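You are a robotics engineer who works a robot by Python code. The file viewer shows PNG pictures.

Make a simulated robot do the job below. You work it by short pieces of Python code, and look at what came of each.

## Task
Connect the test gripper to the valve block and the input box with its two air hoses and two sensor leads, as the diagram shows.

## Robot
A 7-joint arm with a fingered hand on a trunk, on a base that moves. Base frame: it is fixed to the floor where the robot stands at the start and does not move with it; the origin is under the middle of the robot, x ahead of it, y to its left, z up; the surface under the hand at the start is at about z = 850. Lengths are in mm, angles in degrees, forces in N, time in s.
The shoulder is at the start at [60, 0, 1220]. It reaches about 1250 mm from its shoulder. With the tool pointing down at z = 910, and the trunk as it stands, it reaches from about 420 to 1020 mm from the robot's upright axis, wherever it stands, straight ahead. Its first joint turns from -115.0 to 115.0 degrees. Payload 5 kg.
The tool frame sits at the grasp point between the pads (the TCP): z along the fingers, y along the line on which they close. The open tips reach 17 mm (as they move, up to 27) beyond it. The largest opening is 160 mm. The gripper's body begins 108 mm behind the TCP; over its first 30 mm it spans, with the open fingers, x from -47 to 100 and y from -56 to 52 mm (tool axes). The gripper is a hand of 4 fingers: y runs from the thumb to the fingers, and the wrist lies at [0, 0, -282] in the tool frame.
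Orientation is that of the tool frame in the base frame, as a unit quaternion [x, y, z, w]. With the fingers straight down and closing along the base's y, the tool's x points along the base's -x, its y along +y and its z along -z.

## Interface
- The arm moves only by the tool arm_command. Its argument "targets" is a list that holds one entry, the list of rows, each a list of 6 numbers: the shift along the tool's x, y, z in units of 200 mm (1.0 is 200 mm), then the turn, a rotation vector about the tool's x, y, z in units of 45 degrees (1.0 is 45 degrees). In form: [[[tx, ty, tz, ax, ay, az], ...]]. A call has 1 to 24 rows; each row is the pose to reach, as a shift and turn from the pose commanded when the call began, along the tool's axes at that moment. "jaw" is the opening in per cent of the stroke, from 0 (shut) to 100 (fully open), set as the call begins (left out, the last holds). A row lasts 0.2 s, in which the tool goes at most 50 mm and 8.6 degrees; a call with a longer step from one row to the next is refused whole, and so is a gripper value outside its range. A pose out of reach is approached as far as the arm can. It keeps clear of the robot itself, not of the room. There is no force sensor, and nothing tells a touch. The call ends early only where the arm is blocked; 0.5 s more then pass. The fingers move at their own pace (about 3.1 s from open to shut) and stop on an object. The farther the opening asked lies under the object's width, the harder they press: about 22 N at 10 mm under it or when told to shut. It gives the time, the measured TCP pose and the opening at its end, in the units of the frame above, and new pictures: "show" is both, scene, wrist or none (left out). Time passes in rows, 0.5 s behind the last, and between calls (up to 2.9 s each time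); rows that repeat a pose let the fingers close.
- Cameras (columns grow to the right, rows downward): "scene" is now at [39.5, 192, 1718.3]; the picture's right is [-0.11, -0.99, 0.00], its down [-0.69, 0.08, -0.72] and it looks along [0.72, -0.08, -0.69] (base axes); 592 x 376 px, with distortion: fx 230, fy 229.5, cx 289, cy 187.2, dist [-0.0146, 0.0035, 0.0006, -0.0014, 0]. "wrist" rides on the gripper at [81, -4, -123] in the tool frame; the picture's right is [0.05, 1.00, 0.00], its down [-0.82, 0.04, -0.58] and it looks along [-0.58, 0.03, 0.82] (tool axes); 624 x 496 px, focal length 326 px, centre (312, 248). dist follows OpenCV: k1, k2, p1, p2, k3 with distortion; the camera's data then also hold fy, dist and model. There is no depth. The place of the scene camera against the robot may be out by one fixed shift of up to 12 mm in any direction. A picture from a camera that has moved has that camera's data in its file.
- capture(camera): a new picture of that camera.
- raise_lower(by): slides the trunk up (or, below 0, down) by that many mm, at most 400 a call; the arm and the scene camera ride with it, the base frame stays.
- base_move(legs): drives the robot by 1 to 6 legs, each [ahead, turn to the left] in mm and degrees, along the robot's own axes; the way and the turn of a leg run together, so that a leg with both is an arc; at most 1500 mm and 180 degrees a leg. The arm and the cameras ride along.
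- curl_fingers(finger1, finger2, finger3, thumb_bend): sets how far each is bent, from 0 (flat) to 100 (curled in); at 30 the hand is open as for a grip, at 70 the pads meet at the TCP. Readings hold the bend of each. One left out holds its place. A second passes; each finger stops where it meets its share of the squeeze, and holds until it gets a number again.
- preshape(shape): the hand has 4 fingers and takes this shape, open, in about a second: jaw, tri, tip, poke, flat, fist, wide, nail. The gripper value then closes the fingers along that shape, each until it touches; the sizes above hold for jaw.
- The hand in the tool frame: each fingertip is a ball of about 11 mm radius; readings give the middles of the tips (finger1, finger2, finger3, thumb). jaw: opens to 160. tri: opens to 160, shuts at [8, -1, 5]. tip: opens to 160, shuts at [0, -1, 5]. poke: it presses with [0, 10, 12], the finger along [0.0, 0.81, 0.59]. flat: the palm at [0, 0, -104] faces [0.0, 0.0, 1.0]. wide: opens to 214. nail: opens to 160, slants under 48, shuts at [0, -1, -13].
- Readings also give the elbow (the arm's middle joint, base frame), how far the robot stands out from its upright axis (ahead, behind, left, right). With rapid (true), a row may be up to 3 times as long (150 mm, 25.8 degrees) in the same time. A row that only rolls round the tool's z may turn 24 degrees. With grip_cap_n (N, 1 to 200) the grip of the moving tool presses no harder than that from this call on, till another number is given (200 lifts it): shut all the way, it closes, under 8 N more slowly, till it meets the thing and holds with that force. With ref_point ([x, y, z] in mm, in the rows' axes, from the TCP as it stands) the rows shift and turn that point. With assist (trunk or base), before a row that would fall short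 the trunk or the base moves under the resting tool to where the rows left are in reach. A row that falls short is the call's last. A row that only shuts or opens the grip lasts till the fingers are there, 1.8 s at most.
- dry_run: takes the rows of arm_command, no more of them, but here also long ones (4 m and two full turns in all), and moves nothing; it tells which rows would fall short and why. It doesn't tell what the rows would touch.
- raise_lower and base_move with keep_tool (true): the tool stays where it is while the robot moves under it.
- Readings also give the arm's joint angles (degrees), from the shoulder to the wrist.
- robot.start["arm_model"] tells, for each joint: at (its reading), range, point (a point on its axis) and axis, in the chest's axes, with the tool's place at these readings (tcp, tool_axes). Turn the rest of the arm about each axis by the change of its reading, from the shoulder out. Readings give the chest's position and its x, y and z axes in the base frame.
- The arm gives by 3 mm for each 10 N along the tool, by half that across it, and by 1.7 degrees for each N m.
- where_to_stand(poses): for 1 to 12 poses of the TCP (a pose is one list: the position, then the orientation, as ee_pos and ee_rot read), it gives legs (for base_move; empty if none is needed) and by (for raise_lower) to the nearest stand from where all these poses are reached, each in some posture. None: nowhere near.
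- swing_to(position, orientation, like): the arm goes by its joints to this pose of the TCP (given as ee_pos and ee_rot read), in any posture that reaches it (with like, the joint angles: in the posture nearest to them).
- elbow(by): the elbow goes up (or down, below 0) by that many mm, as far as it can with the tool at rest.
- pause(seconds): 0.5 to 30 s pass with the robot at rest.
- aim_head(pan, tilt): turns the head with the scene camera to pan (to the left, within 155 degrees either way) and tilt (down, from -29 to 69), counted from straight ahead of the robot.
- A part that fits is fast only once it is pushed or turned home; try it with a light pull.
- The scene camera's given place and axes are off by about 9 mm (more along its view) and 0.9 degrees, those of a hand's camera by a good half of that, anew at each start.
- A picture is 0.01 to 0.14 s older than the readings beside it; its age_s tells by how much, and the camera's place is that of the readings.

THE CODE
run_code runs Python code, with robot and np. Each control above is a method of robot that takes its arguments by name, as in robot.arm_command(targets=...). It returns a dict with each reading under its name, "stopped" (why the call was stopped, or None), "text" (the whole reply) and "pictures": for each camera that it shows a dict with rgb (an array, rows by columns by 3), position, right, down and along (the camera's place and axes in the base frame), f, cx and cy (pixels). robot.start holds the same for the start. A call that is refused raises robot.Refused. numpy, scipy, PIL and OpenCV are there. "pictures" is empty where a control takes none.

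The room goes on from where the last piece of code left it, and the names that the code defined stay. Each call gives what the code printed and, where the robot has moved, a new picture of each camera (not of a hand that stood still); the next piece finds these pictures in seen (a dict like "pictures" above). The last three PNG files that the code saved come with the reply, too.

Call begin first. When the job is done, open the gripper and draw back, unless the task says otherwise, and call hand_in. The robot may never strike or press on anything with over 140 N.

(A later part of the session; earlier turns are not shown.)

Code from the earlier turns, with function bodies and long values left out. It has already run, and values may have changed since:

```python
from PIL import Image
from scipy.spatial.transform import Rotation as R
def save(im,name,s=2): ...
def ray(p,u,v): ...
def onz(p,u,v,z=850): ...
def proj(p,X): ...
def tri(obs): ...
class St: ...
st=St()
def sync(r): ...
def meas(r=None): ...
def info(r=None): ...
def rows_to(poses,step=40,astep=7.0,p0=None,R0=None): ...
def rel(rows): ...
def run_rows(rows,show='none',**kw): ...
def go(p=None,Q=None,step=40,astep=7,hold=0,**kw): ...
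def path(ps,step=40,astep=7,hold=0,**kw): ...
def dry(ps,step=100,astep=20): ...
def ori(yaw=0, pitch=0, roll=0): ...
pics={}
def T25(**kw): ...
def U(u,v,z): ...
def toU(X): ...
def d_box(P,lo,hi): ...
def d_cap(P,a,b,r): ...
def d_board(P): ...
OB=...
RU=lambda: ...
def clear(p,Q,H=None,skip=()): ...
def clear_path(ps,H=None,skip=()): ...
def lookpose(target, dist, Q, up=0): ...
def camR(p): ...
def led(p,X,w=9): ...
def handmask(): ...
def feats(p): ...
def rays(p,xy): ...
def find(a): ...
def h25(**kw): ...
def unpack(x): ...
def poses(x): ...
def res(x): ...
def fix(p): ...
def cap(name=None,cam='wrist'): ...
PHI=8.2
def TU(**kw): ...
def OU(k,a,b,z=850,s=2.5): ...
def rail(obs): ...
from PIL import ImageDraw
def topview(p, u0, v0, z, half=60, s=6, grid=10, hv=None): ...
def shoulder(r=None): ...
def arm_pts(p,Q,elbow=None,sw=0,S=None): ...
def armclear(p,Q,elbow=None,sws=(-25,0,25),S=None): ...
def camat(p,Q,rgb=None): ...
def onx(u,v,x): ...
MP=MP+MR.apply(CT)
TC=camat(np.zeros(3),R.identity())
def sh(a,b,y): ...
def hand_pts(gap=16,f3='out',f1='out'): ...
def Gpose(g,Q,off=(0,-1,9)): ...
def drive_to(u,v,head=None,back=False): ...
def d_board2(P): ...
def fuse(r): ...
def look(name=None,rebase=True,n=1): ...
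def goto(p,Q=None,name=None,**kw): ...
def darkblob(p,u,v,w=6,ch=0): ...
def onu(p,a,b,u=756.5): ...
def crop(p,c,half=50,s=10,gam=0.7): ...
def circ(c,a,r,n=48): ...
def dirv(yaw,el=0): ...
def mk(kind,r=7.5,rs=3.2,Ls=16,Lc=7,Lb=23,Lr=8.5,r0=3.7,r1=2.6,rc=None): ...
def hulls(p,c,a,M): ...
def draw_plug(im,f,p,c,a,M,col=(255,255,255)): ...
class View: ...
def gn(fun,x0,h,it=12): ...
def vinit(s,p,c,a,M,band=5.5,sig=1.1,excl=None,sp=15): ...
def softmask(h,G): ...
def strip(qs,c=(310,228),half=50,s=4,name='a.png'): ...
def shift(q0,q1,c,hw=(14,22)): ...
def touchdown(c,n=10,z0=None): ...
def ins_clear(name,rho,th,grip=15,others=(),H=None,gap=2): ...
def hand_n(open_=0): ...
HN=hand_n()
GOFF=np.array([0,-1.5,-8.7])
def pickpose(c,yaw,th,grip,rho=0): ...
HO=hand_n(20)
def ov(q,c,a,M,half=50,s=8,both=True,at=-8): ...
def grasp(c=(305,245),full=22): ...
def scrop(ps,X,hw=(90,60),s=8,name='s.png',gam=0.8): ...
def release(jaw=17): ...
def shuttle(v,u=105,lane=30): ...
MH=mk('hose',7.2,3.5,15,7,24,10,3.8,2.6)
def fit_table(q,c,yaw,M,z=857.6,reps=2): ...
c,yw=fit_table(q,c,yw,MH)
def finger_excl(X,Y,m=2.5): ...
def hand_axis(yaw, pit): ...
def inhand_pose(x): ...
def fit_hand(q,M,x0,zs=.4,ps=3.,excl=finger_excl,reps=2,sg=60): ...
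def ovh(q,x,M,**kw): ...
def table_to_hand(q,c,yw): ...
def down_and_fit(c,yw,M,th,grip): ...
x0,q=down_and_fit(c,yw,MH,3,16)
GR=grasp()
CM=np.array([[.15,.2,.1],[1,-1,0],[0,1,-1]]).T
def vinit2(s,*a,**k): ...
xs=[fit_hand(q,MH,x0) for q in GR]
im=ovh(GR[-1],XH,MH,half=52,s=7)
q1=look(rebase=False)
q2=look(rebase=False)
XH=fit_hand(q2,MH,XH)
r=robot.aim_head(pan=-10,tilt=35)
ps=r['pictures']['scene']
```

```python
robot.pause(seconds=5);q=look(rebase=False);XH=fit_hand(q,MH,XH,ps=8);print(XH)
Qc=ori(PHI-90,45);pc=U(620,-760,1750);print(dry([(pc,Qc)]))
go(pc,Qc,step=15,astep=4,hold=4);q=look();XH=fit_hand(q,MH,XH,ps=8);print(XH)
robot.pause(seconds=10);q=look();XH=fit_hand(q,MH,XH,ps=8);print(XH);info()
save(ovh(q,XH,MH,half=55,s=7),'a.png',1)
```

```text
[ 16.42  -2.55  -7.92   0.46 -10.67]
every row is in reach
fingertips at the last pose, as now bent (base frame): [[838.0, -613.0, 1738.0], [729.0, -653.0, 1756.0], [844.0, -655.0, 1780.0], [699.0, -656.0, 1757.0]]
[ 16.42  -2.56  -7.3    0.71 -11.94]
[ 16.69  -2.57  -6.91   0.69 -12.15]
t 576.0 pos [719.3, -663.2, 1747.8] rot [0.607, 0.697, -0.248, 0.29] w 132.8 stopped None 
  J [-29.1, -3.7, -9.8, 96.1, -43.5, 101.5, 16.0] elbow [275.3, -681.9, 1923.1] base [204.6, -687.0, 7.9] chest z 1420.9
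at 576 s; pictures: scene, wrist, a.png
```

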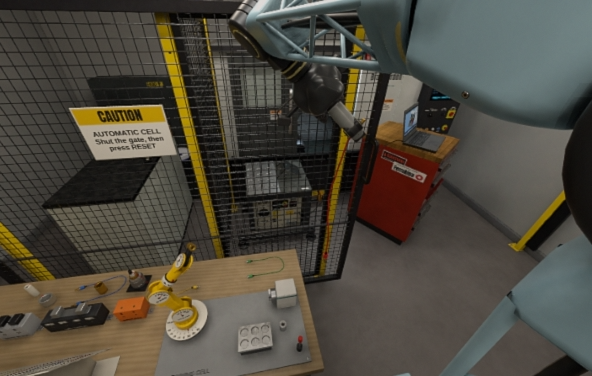

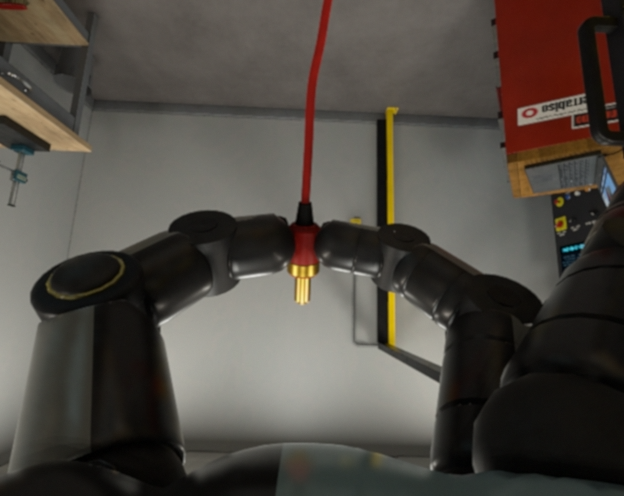

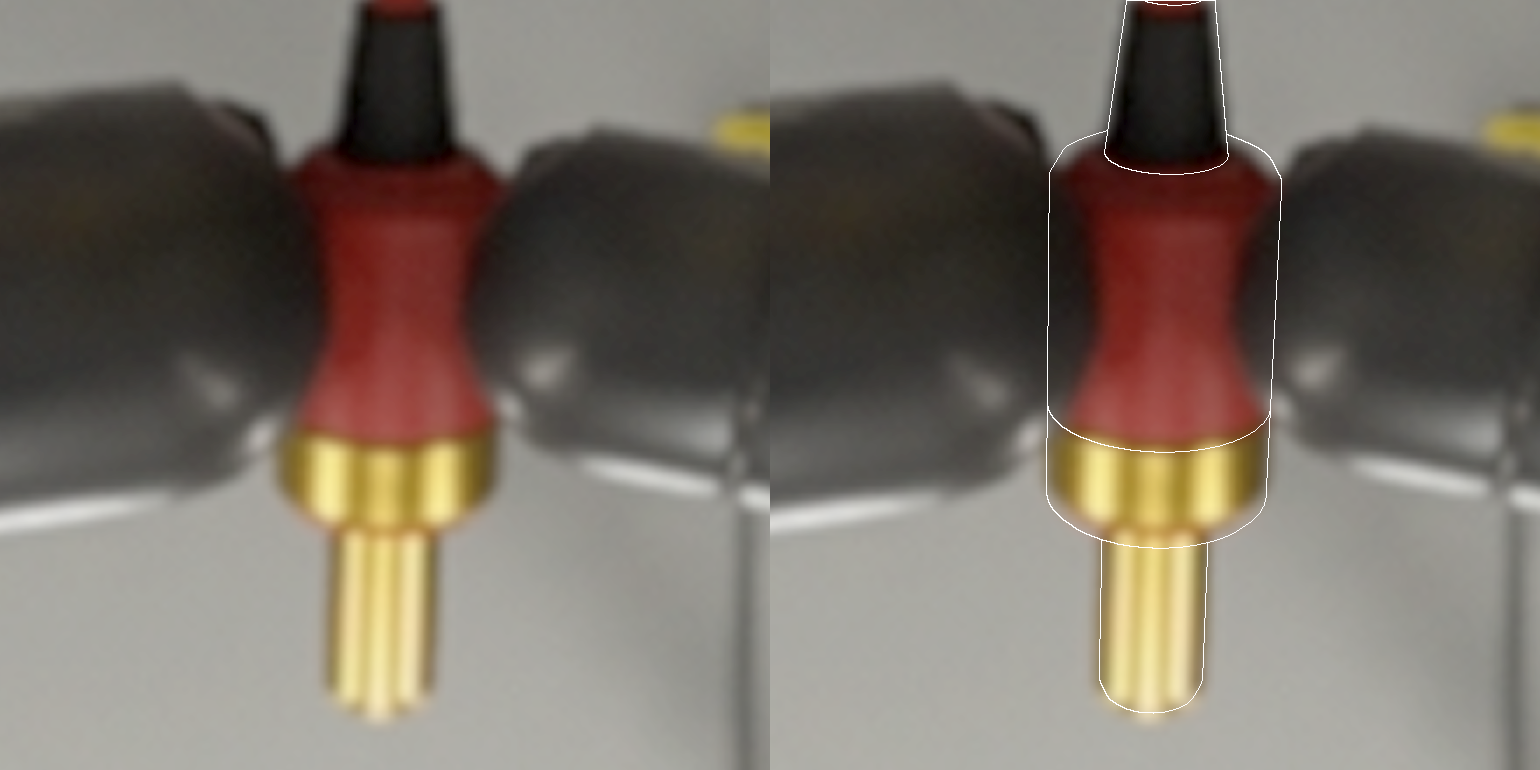

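```python
qa=q;robot.pause(seconds=10);qb=look()
print('rear',shift(qa,qb,(305,212),(7,16)),'front',shift(qa,qb,(303,283),(9,24)),st.r['fingertips'])
ok=np.abs(shift(qa,qb,(305,212),(7,16))).max()<0.6
if ok:
    r=shuttle(260);qc=look()
    print('rear',shift(qa,qc,(305,212),(7,16)),'front',shift(qa,qc,(303,283),(9,24)));info()
    r=robot.aim_head(pan=0,tilt=45)
```

```text
rear [ 0.04 -0.  ] front [-0.   -0.01] [[29.7, 125.4, -16.6], [-0.2, 12.0, -11.7], [-30.0, 126.6, -15.3], [-0.7, -18.0, -14.4]]
[ 28.42 258.89   0.  ] 7.7 None
[105.41 259.62   0.  ] 7.8 None
rear [0.77 0.22] front [0.5  0.97]
t 617.8 pos [577.9, 296.8, 1748.7] rot [0.608, 0.696, -0.248, 0.289] w 132.4 stopped None 
  J [-29.0, -3.6, -9.8, 96.0, -43.5, 101.5, 15.9] elbow [140.3, 284.6, 1924.9] base [66.9, 272.0, 7.8] chest z 1422.6
at 620 s; pictures: scene, wrist
```

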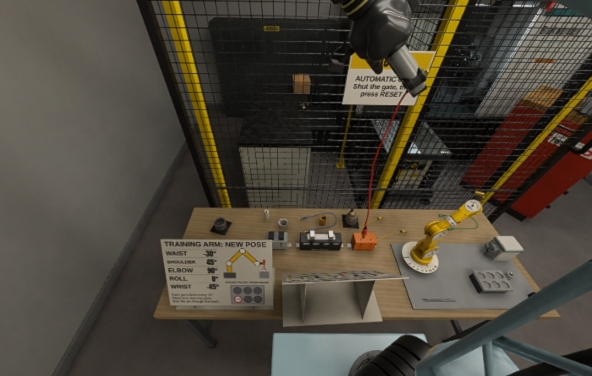

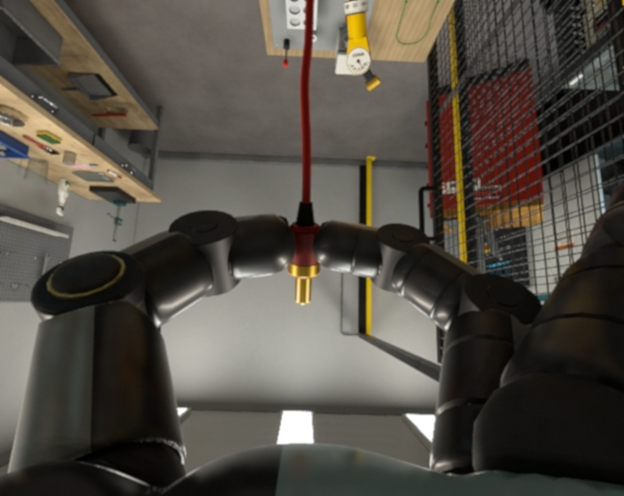

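```python
save(topview(pics['W3'],830,560,851,220,2.4,grid=50,hv=330),'a.png',1)
print(OU('W2',1392,438),OU('W2',1315,528),TU(W2=(1090,593),W3=(1137,674),G2=(951,899)),TU(W3=(995,582),G2=(760,760),W2=(979,510)))
```

```text
[846.02 811.07 850.  ] [928.06 784.42 850.  ] (array([959.1 , 579.14, 919.16]), array([-0.2, -0.1,  0. ,  0. ,  0.3,  0.2])) (array([904.34, 485.44, 889.77]), array([ 0.4,  0.3, -0. ,  0.3, -0.3, -0.4]))
at 620 s; pictures: a.png
```

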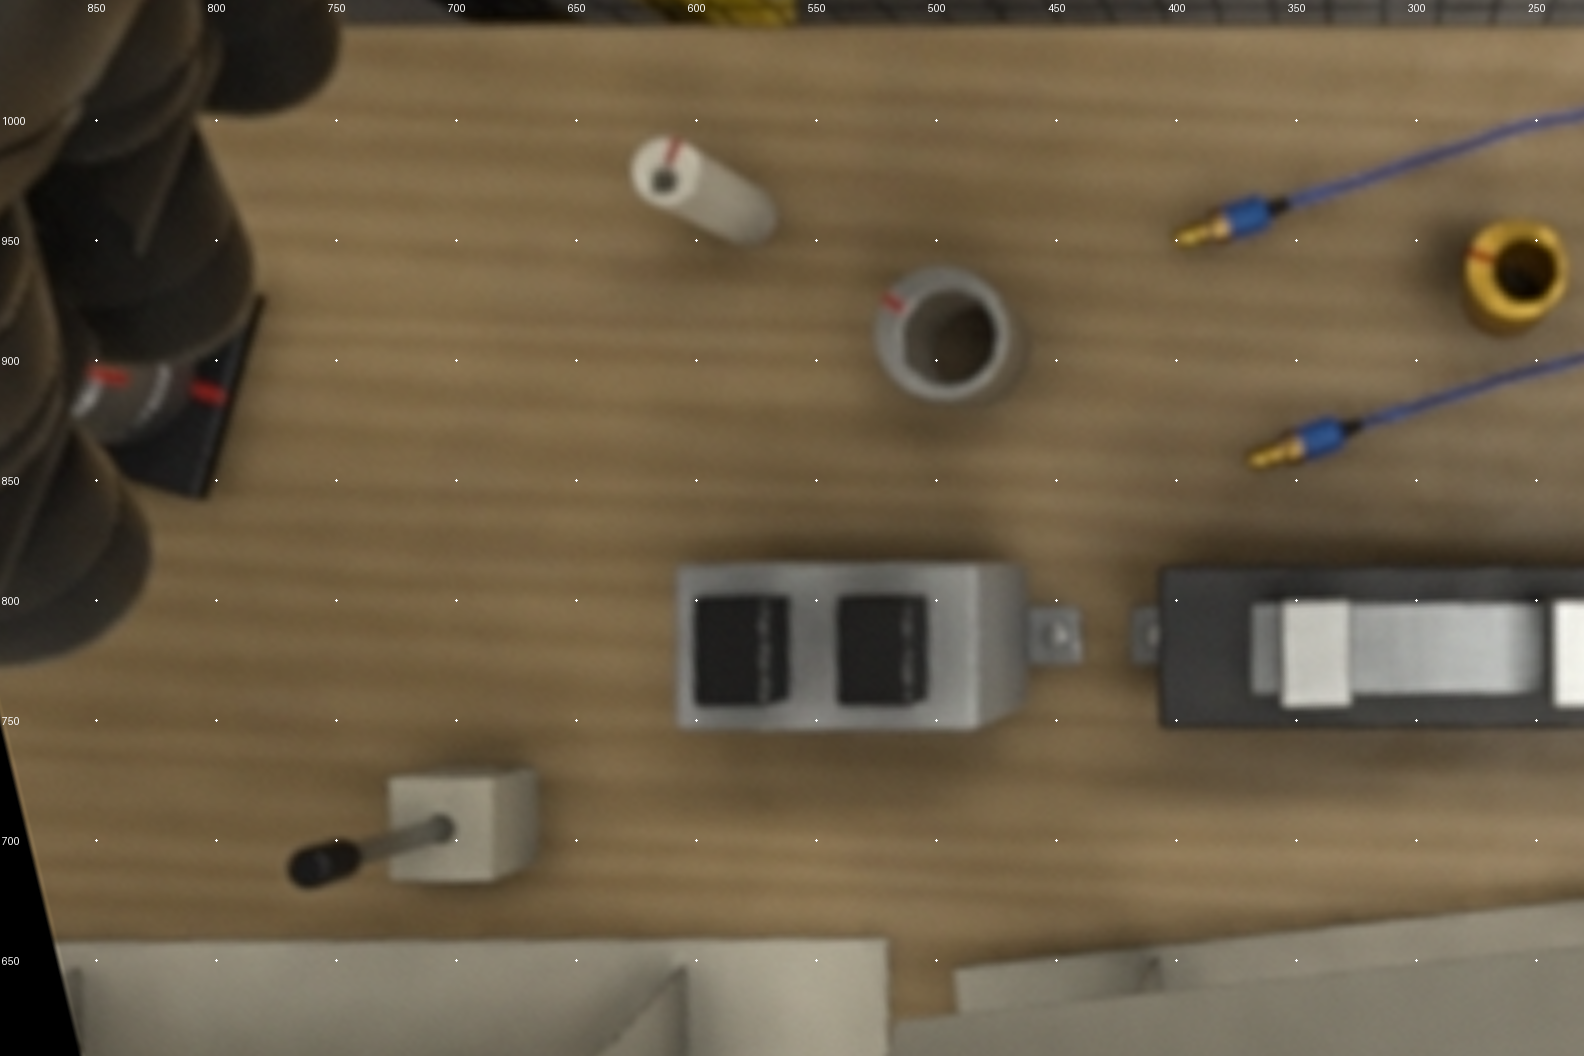

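```python
OB.update(ring=lambda P:d_cap(P,[904,487,850],[904,487,872],29),tube=lambda P:d_cap(P,[959,579,850],[959,579,910],13),
 knob=lambda P:np.minimum(d_box(P,[689,665,840],[731,707,888]),d_cap(P,[710,687,850],[710,687,938],9)),
 stack2=lambda P:np.minimum(d_box(P,[843,785,840],[950,885,857]),d_cap(P,[895,835,850],[895,835,880],36)))
OB['board2']=lambda P:np.minimum(d_board2(P),d_cap(P,[648,605,850],[590,605,1100],4))
ps_=[(U(750,400,1650),ori(PHI-120,30)),(U(860,600,1480),ori(PHI-170,10)),(U(880,637,1340),ori(PHI-180,0))]
print(dry(ps_+[(U(880,637,1270),ori(PHI-180,0))]))
```

```text
every row is in reach
fingertips at the last pose, as now bent (base frame): [[829.0, 636.0, 1284.0], [783.0, 745.0, 1280.0], [770.0, 627.0, 1284.0], [779.0, 774.0, 1282.0]]
at 624 s; pictures: scene, wrist
```

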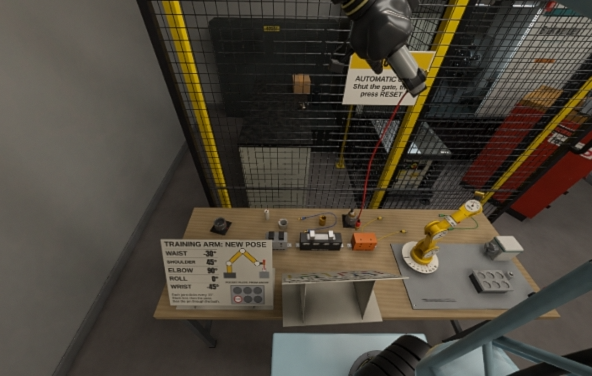

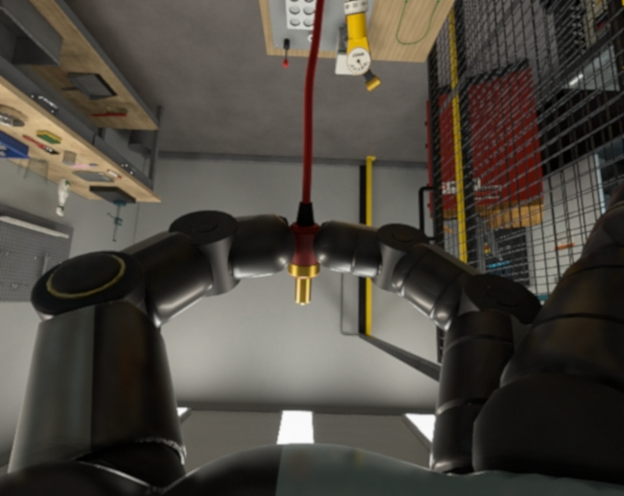

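```python
from scipy.spatial.transform import Slerp
def smooth(ps,n=24,**kw):
    P=[st.p]+[np.array(p,float) for p,Q in ps];Qs=[st.R]+[Q for p,Q in ps]
    L=np.r_[0,np.cumsum([np.linalg.norm(P[i+1]-P[i])+3*np.degrees((Qs[i].inv()*Qs[i+1]).magnitude())+1e-3 for i in range(len(ps))])]
    t=np.arange(1,n+1)/n;s=np.clip((t-np.sin(2*np.pi*t)/(2*np.pi))*L[-1],0,L[-1]);sl=Slerp(L,R.concatenate(Qs));P=np.array(P)
    return run_rows([(np.array([np.interp(x,L,P[:,k]) for k in range(3)]),sl(x)) for x in s],**kw)
smooth([ps_[0]]);smooth([ps_[1]]);smooth([(U(880,637,1400),ori(PHI-180,0))])
robot.pause(seconds=10)
qs=[cap() for i in range(4)]
save(np.hstack([q['rgb'][0:130,240:390] for q in qs]),'a.png',3)
ps=cap(cam='scene');scrop(ps,U(900,637,1100),hw=(90,90),s=5);info()
```

```text
t 642.8 pos [780.3, 755.9, 1400.1] rot [0.997, 0.071, 0.0, 0.001] w 132.4 stopped None 
  J [-36.9, 40.9, -16.2, 67.2, 10.8, 73.2, 111.2] elbow [387.8, 528.4, 1774.9] base [66.9, 272.0, 7.8] chest z 1422.6
at 653 s; pictures: scene, wrist, a.png, s.png
```

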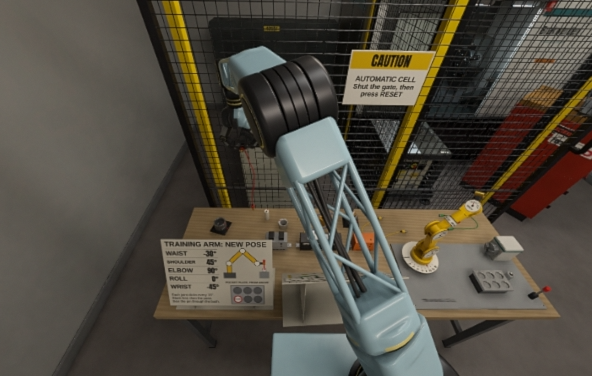

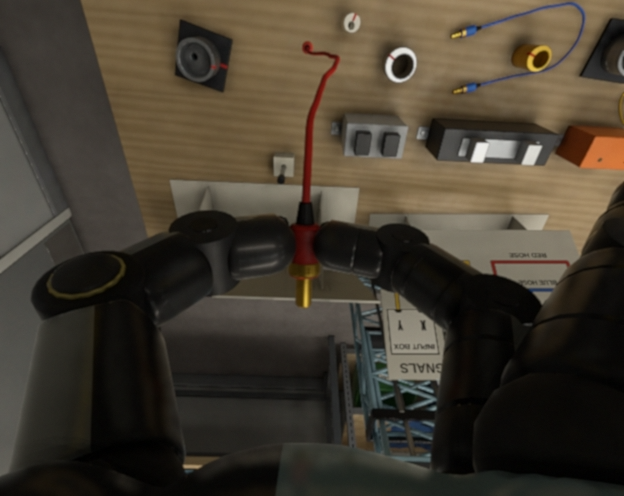

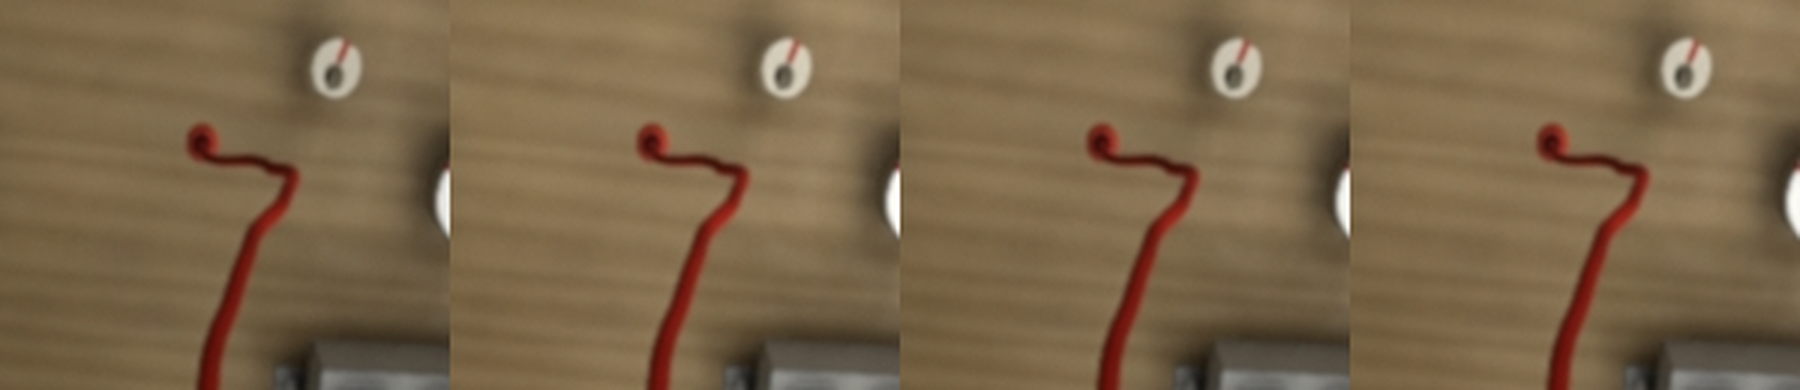

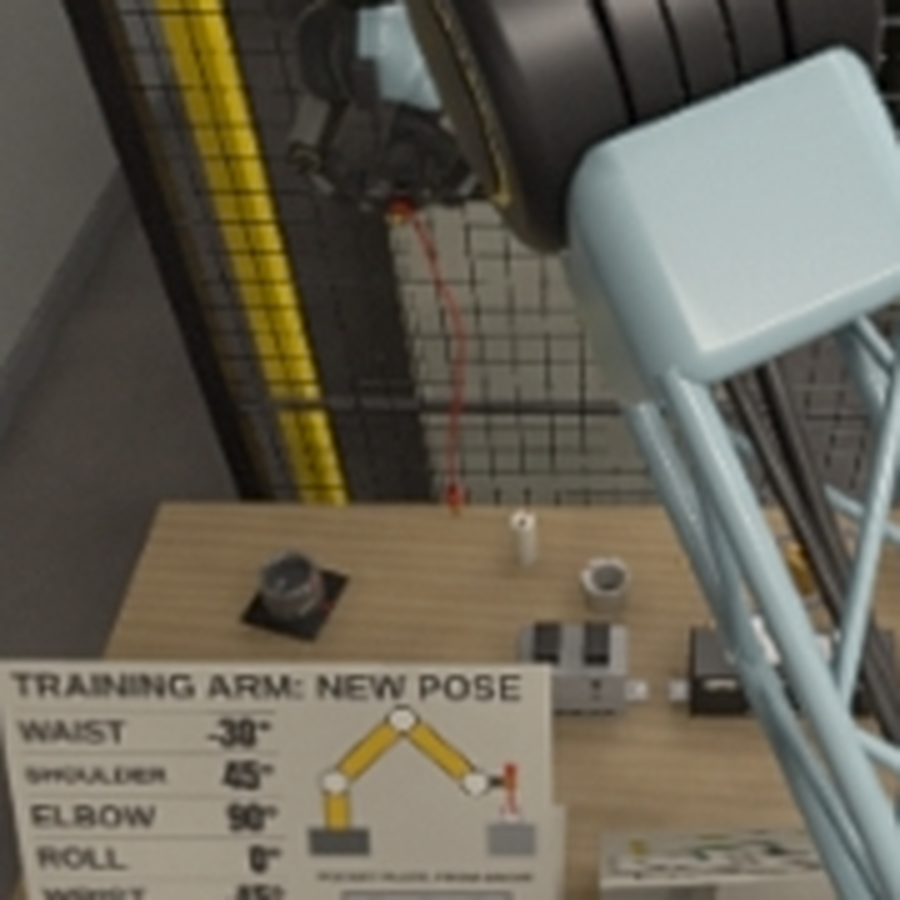

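```python
u_,v_=proj(ps,U(900,637,1100))[0].astype(int)
X,e=tri([(qs[-1],307,48),(ps,u_-90+455/5,v_-90+497/5)]);print(toU(X),e)
hang=st.p[2]-X[2]+25;print('tip below TCP',hang)
zt=850+hang
smooth([(U(885,635,zt+15),st.R)]);robot.pause(seconds=2)
smooth([(U(870,634,zt-10),st.R),(U(825,632,zt-55),st.R)]);q=look(rebase=False)
ps=cap(cam='scene');scrop(ps,U(880,637,980),hw=(80,70),s=6);save(q['rgb'][:260,170:470],'a.png',4)
```

```text
[927.35 648.06 997.97] [array([-1.2,  0.2]), array([ 0.3, -0. ])]
tip below TCP 427.026852010124
at 667 s; pictures: scene, wrist, s.png, a.png
```

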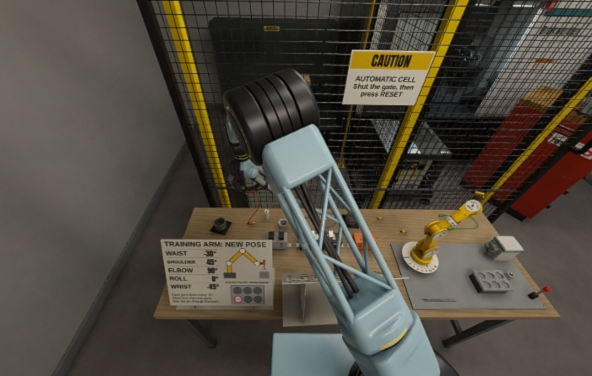

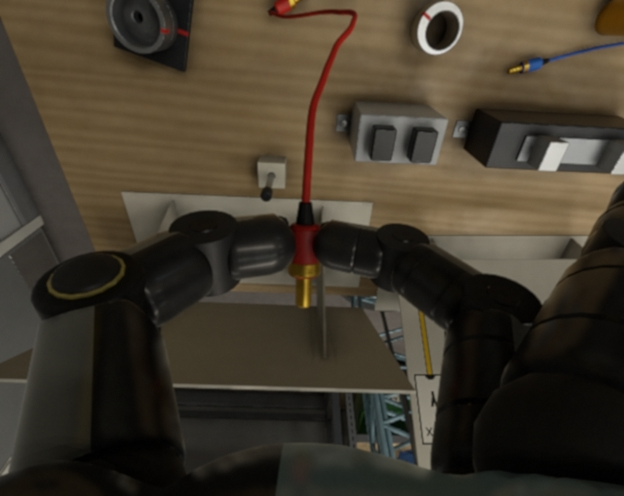

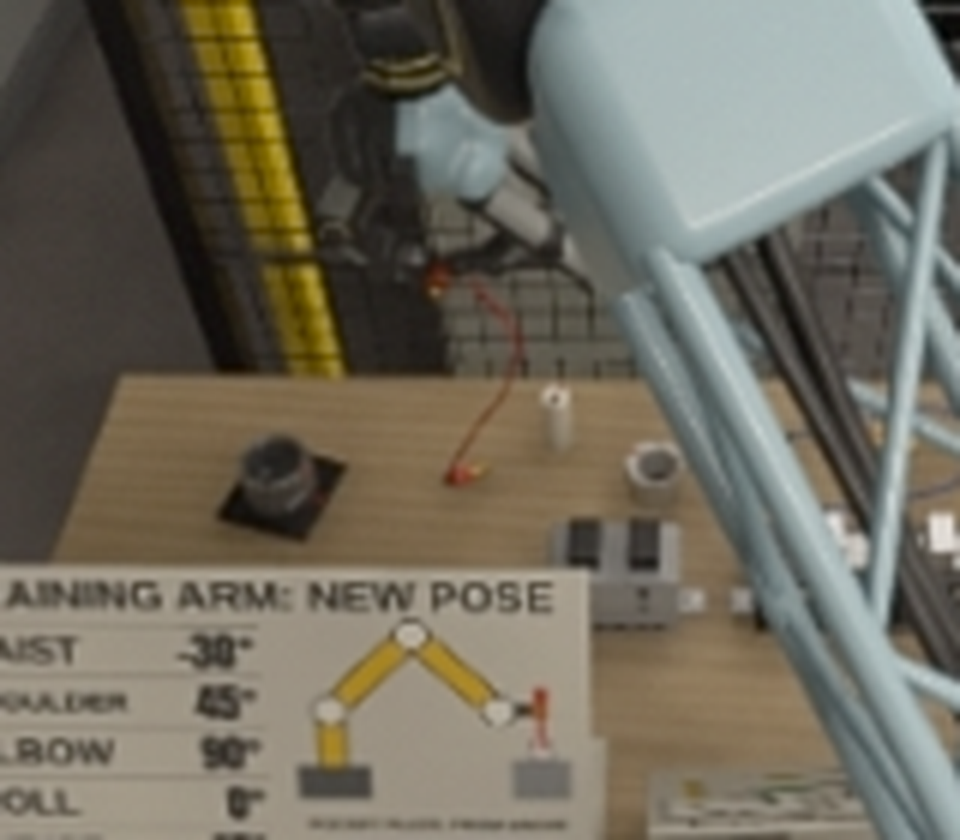

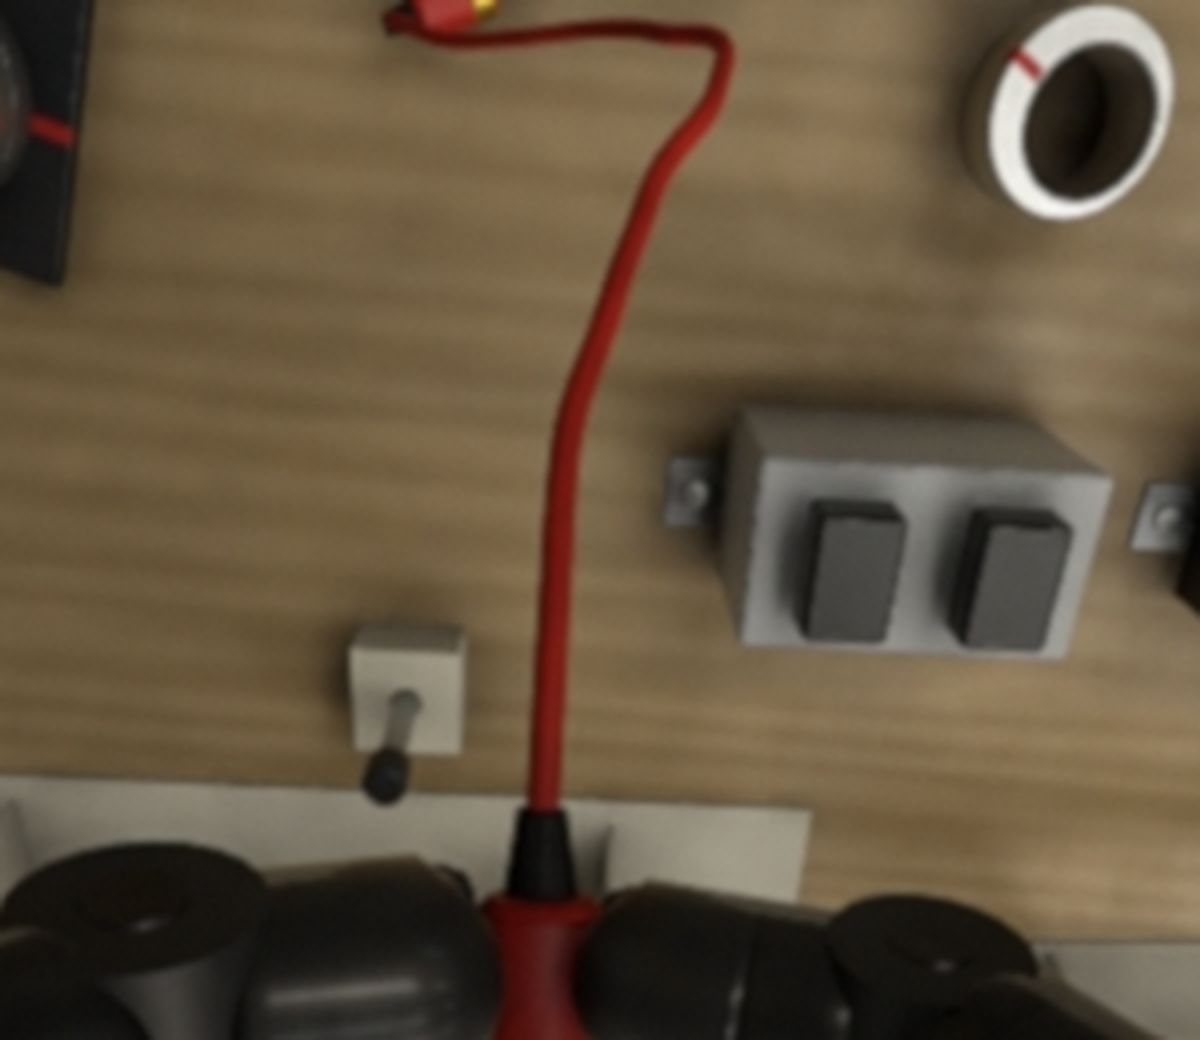

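```python
wps=[(U(765,632,1170),ori(PHI-180,0)),(U(740,625,1090),ori(PHI-150,0)),(U(730,595,1030),ori(PHI-90,0)),(U(735,550,990),ori(PHI-40,0)),(U(715,510,930),ori(PHI,3)),(U(703,505,860),ori(PHI,3))]
print([clear_path(wps[:i+1],HN,skip=['table']) for i in range(6)],[armclear(*w) for w in wps])
smooth(wps[:1]);ps=cap(cam='scene');scrop(ps,U(850,637,950),hw=(70,55),s=6,name='s1.png')
smooth(wps[1:2]);ps=cap(cam='scene');scrop(ps,U(850,637,950),hw=(70,55),s=6,name='s2.png');info()
```

```text
[(101.5, 'board2'), (68.1, 'board2'), (45.9, 'board2'), (36.8, 'board2'), (24.1, 'knob'), (13.3, 'board2')] [[(260, 'board2'), (260, 'board2'), (260, 'board2')], [(178, 'board2'), (178, 'board2'), (178, 'board2')], [(122, 'board2'), (122, 'board2'), (122, 'board2')], [(96, 'board2'), (96, 'board2'), (96, 'board2')], [(32, 'board2'), (32, 'board2'), (32, 'board2')], [(-7, 'board2'), (3, 'board2'), (11, 'board2')]]
t 677.4 pos [644.7, 723.5, 1088.7] rot [0.945, 0.327, -0.002, 0.002] w 132.4 stopped None 
  J [-36.4, 46.9, -5.4, 100.1, 7.2, 33.5, 86.5] elbow [409.6, 556.1, 1729.2] base [66.9, 272.0, 7.8] chest z 1422.6
at 677 s; pictures: scene, wrist, s1.png, s2.png
```

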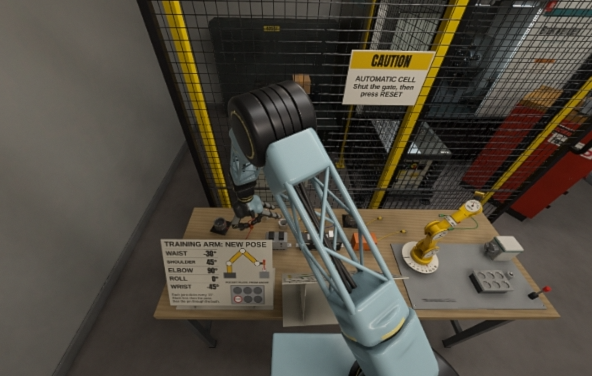

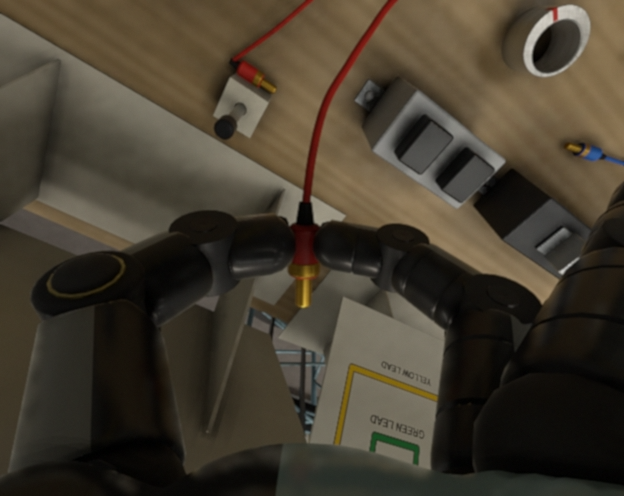

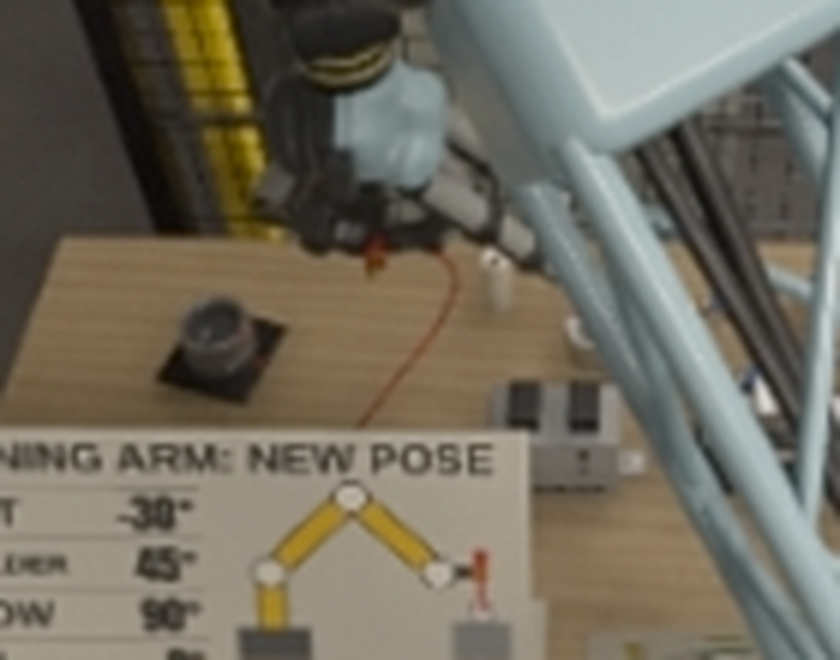

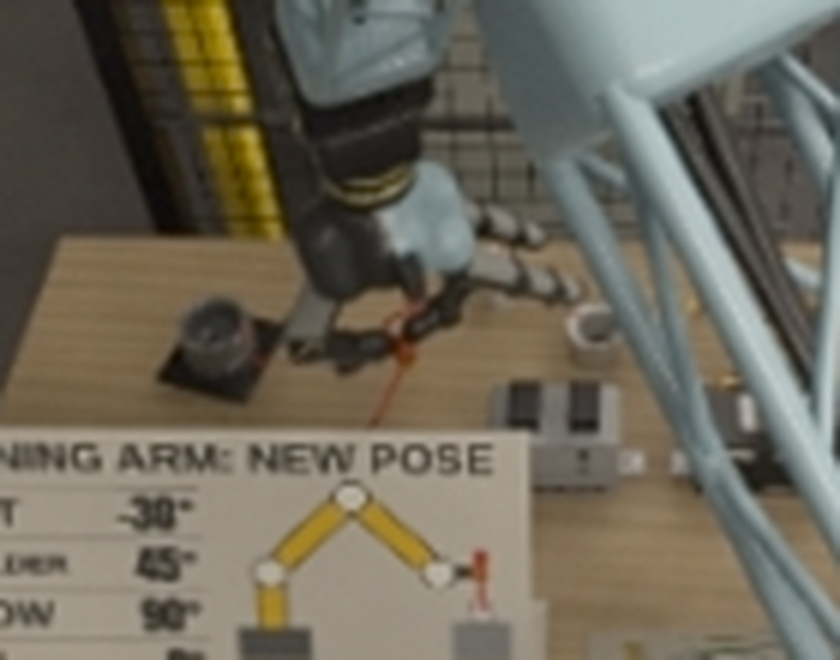

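```python
smooth([(U(800,630,1200),ori(PHI-170,0))]);smooth([(U(860,640,1400),ori(PHI-180,0))])
ps=cap(cam='scene');scrop(ps,U(850,637,1050),hw=(90,80),s=5,name='s1.png')
import matplotlib;matplotlib.use('Agg');import matplotlib.pyplot as plt
HO=hand_n(18)
def pickable(u,v,yaw,th=4):
    Q=ori(yaw,th);P=Q.apply(HO[:,:3]-GOFF)+[u,v,857.6]
    d=999
    for k,f in OB.items():
        if k in('table','fence','tarm','spindle'):continue
        d=min(d,(f(P)-HO[:,3]).min())
        if d<1:break
    return d
fig,ax=plt.subplots(figsize=(17,8.5))
for u in range(620,1021,20):
    for v in range(-100,781,20):
        for yaw in range(-180,180,20):
            if pickable(u,v,yaw)>=2:
                ax.plot([-v,-v-9*np.sin(np.radians(yaw))],[u,u+9*np.cos(np.radians(yaw))],'b-',lw=1)
for lo,hi in[((756,13),(815,120)),((756,188),(815,396)),((756,462),(815,570)),((689,665),(731,707))]: ax.add_patch(plt.Rectangle((-hi[1],lo[0]),hi[1]-lo[1],hi[0]-lo[0],color='k',alpha=.4))
for c_,r_ in[((904,487),26),((959,579),12),((928,263),18),((941,109),33),((895,835),35)]: ax.add_patch(plt.Circle((-c_[1],c_[0]),r_,color='r',alpha=.5))
ax.set_aspect('equal');ax.set_xlim(-800,120);plt.tight_layout();plt.savefig('a.png',dpi=100);plt.close()
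```

```text
Traceback (most recent call last):
  File "code73", line 4, in <module>
    import matplotlib;matplotlib.use('Agg');import matplotlib.pyplot as plt
    ^^^^^^^^^^^^^^^^^
ModuleNotFoundError: No module named 'matplotlib'
at 688 s; pictures: scene, wrist, s1.png
```

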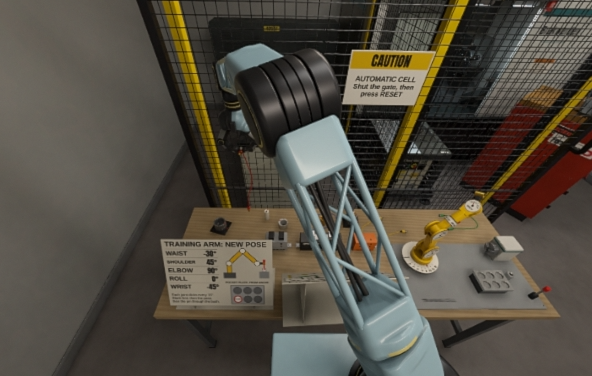

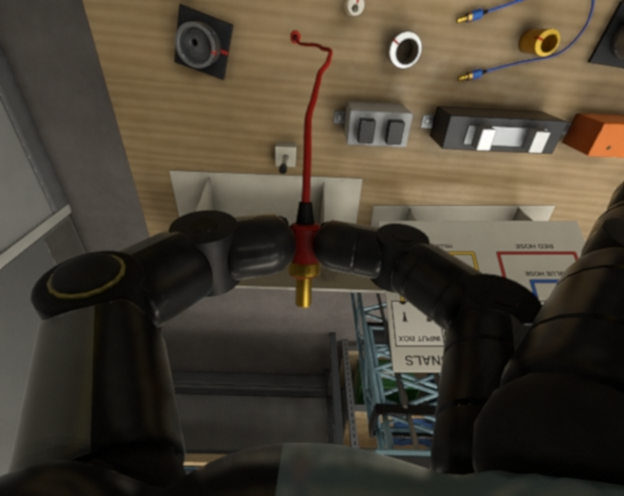

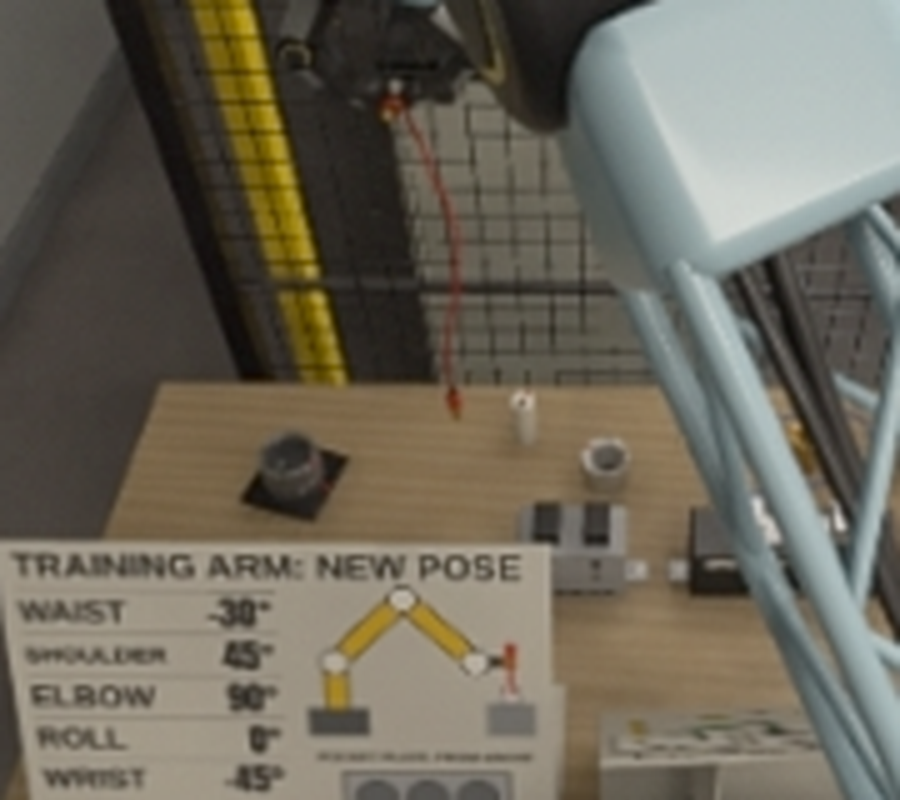

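```python
HO=hand_n(18)
def pickable(u,v,yaw,th=4,H=None):
    H=HO if H is None else H
    Q=ori(yaw,th);P=Q.apply(H[:,:3]-GOFF)+[u,v,857.6]
    d=999
    for k,f in OB.items():
        if k in('table','fence','tarm','spindle'):continue
        d=min(d,(f(P)-H[:,3]).min())
        if d<1:break
    return d
S_=1.9;im=Image.new('RGB',(int(940*S_),int(470*S_)),'white');d=ImageDraw.Draw(im)
px=lambda u,v:((810-v)*S_,(1050-u)*S_)
for lo,hi in[((756,13),(815,120)),((756,188),(815,396)),((756,462),(815,570)),((689,665),(731,707))]: d.rectangle([px(*hi),px(*lo)],fill='gray')
for c_,r_ in[((904,487),26),((959,579),12),((928,263),18),((941,109),33),((895,835),35)]: d.ellipse([px(c_[0]+r_,c_[1]+r_),px(c_[0]-r_,c_[1]-r_)],fill='red')
for u in range(620,1021,20):
    d.text(px(u+3,808),str(u),fill='black')
    for v in range(-100,781,20):
        if u==620 and v%40==0:d.text(px(600,v+5),str(v),fill='black')
        for yaw in range(-180,180,20):
            if pickable(u,v,yaw)>=2: d.line([px(u,v),px(u+9*np.cos(np.radians(yaw)),v+9*np.sin(np.radians(yaw)))],fill='blue')
im.save('a.png')
```

```text
at 688 s; pictures: a.png
```

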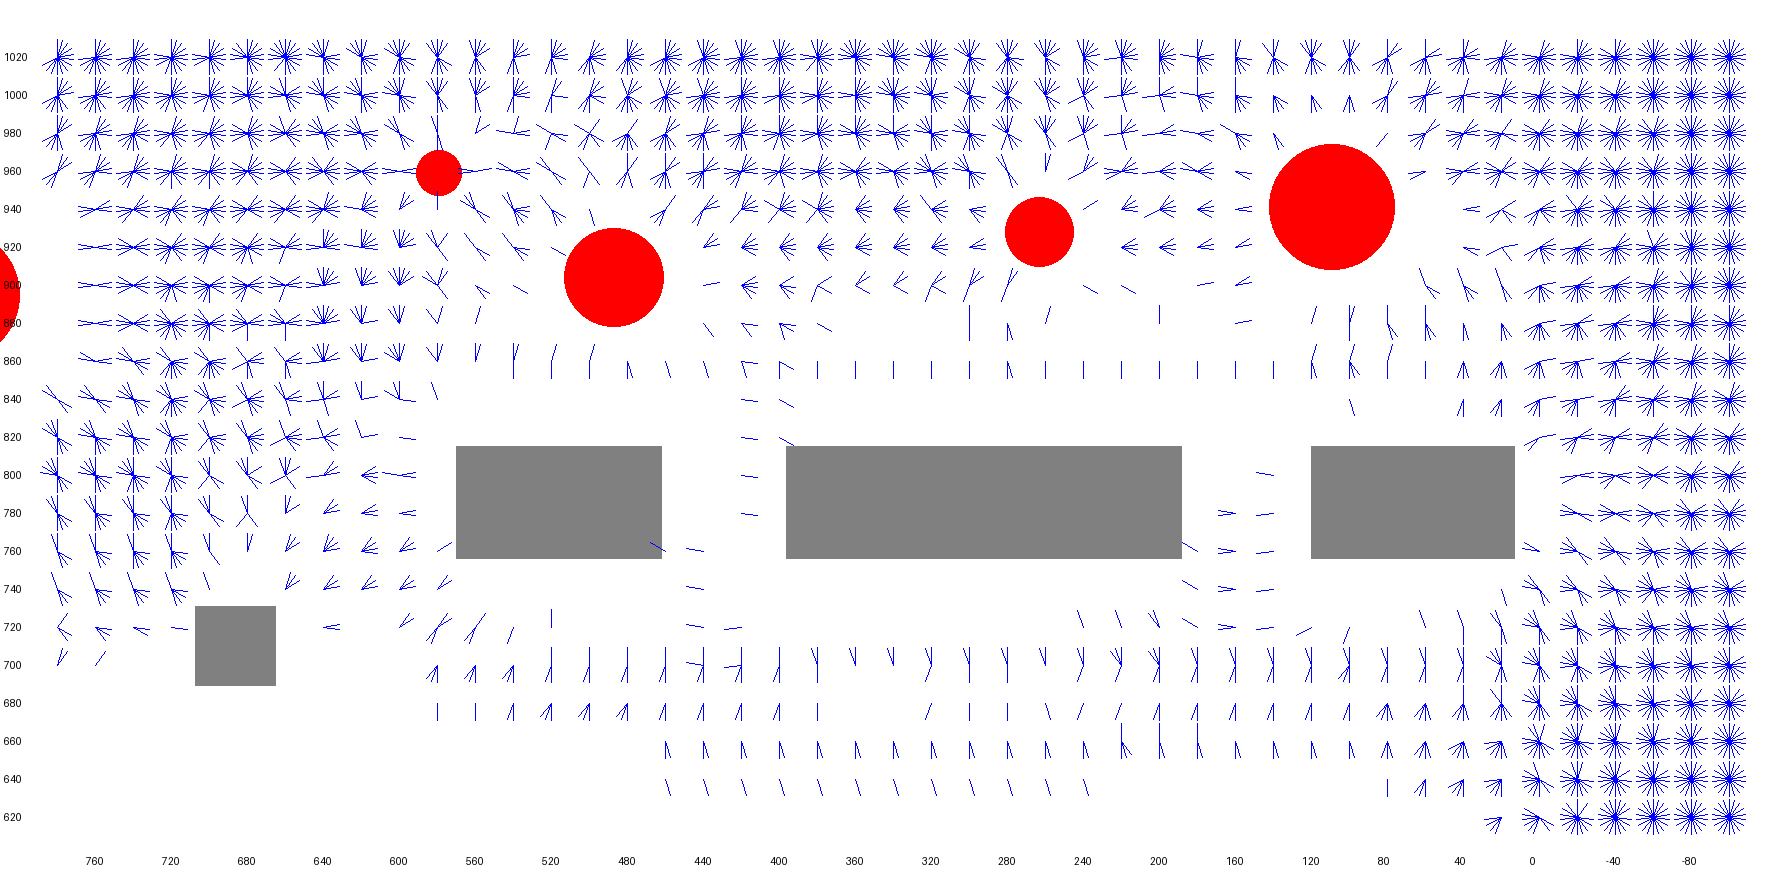

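```python
print(dry([(U(900,660,1400),ori(PHI-90,15)),(U(1010,670,1400),ori(PHI,25)),(U(1010,670,1270),ori(PHI,25))]))
smooth([(U(900,660,1400),ori(PHI-90,15))]);smooth([(U(1010,675,1400),ori(PHI,25))]);robot.pause(seconds=6)
ps=cap(cam='scene');scrop(ps,U(950,670,1100),hw=(90,90),s=5,name='s1.png');q=look();info()
```

```text
would fall short: row 10, 11, 12 (row 10: the arm is stretched; short by 19.0 mm and 241.0 degrees; another posture of the arm reaches the last pose; with assist the robot looks for a place from which the rows are in reach)
fingertips at the last pose, as now bent (base frame): [[854.0, 927.0, 1270.0], [898.0, 819.0, 1279.0], [907.0, 935.0, 1295.0], [902.0, 789.0, 1281.0]]
t 708.8 pos [903.6, 811.6, 1399.3] rot [-0.071, 0.974, 0.015, 0.216] w 132.4 stopped None 
  J [-23.3, 45.3, 12.9, 62.1, -27.1, 54.0, -47.0] elbow [451.4, 489.9, 1745.1] base [66.9, 272.0, 7.8] chest z 1422.6
at 709 s; pictures: scene, wrist, s1.png
```

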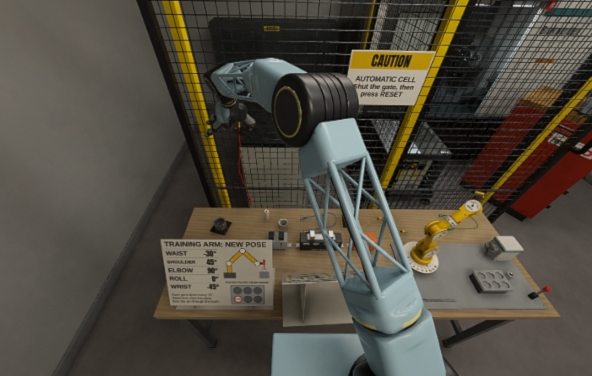

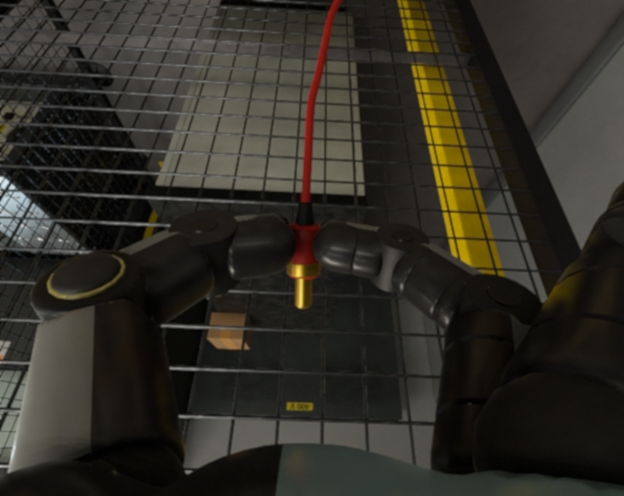

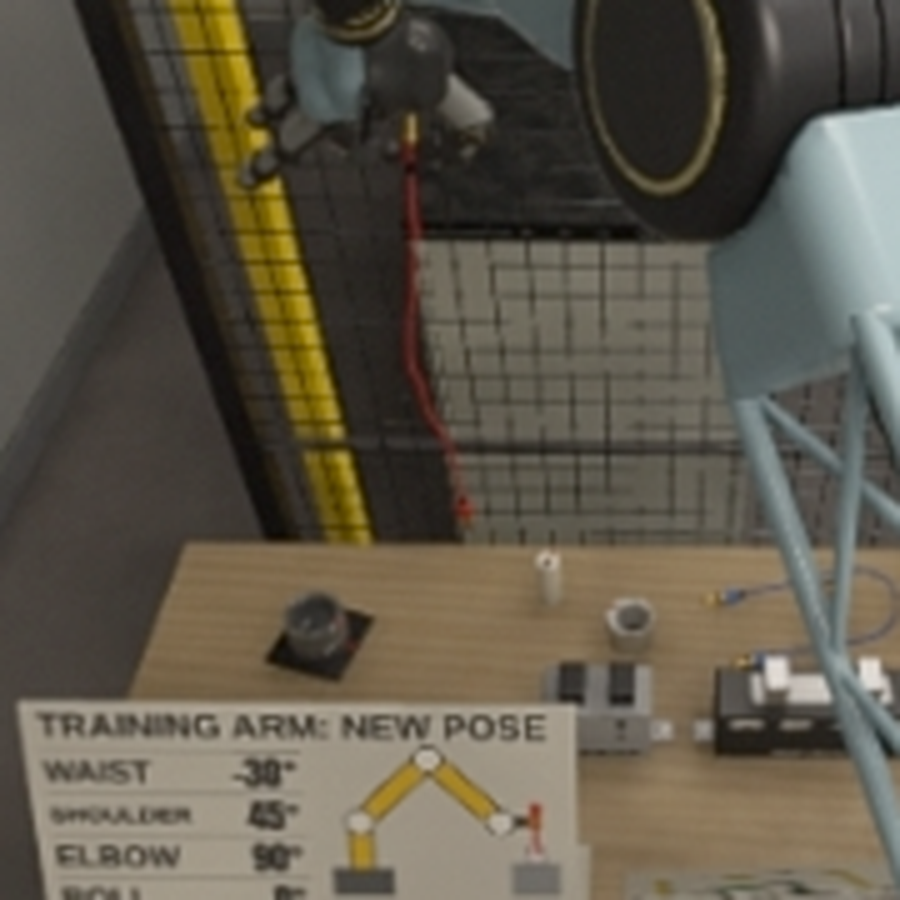

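```python
smooth([(U(1025,685,1290),ori(PHI,25))]);robot.pause(seconds=2)
smooth([(U(1000,683,1276),ori(PHI,25)),(U(940,678,1258),ori(PHI,20)),(U(880,670,1215),ori(PHI,12))])
ps=cap(cam='scene');scrop(ps,U(900,660,980),hw=(70,65),s=6,name='s1.png');q=look(rebase=False)
```

```text
at 722 s; pictures: scene, wrist, s1.png
```

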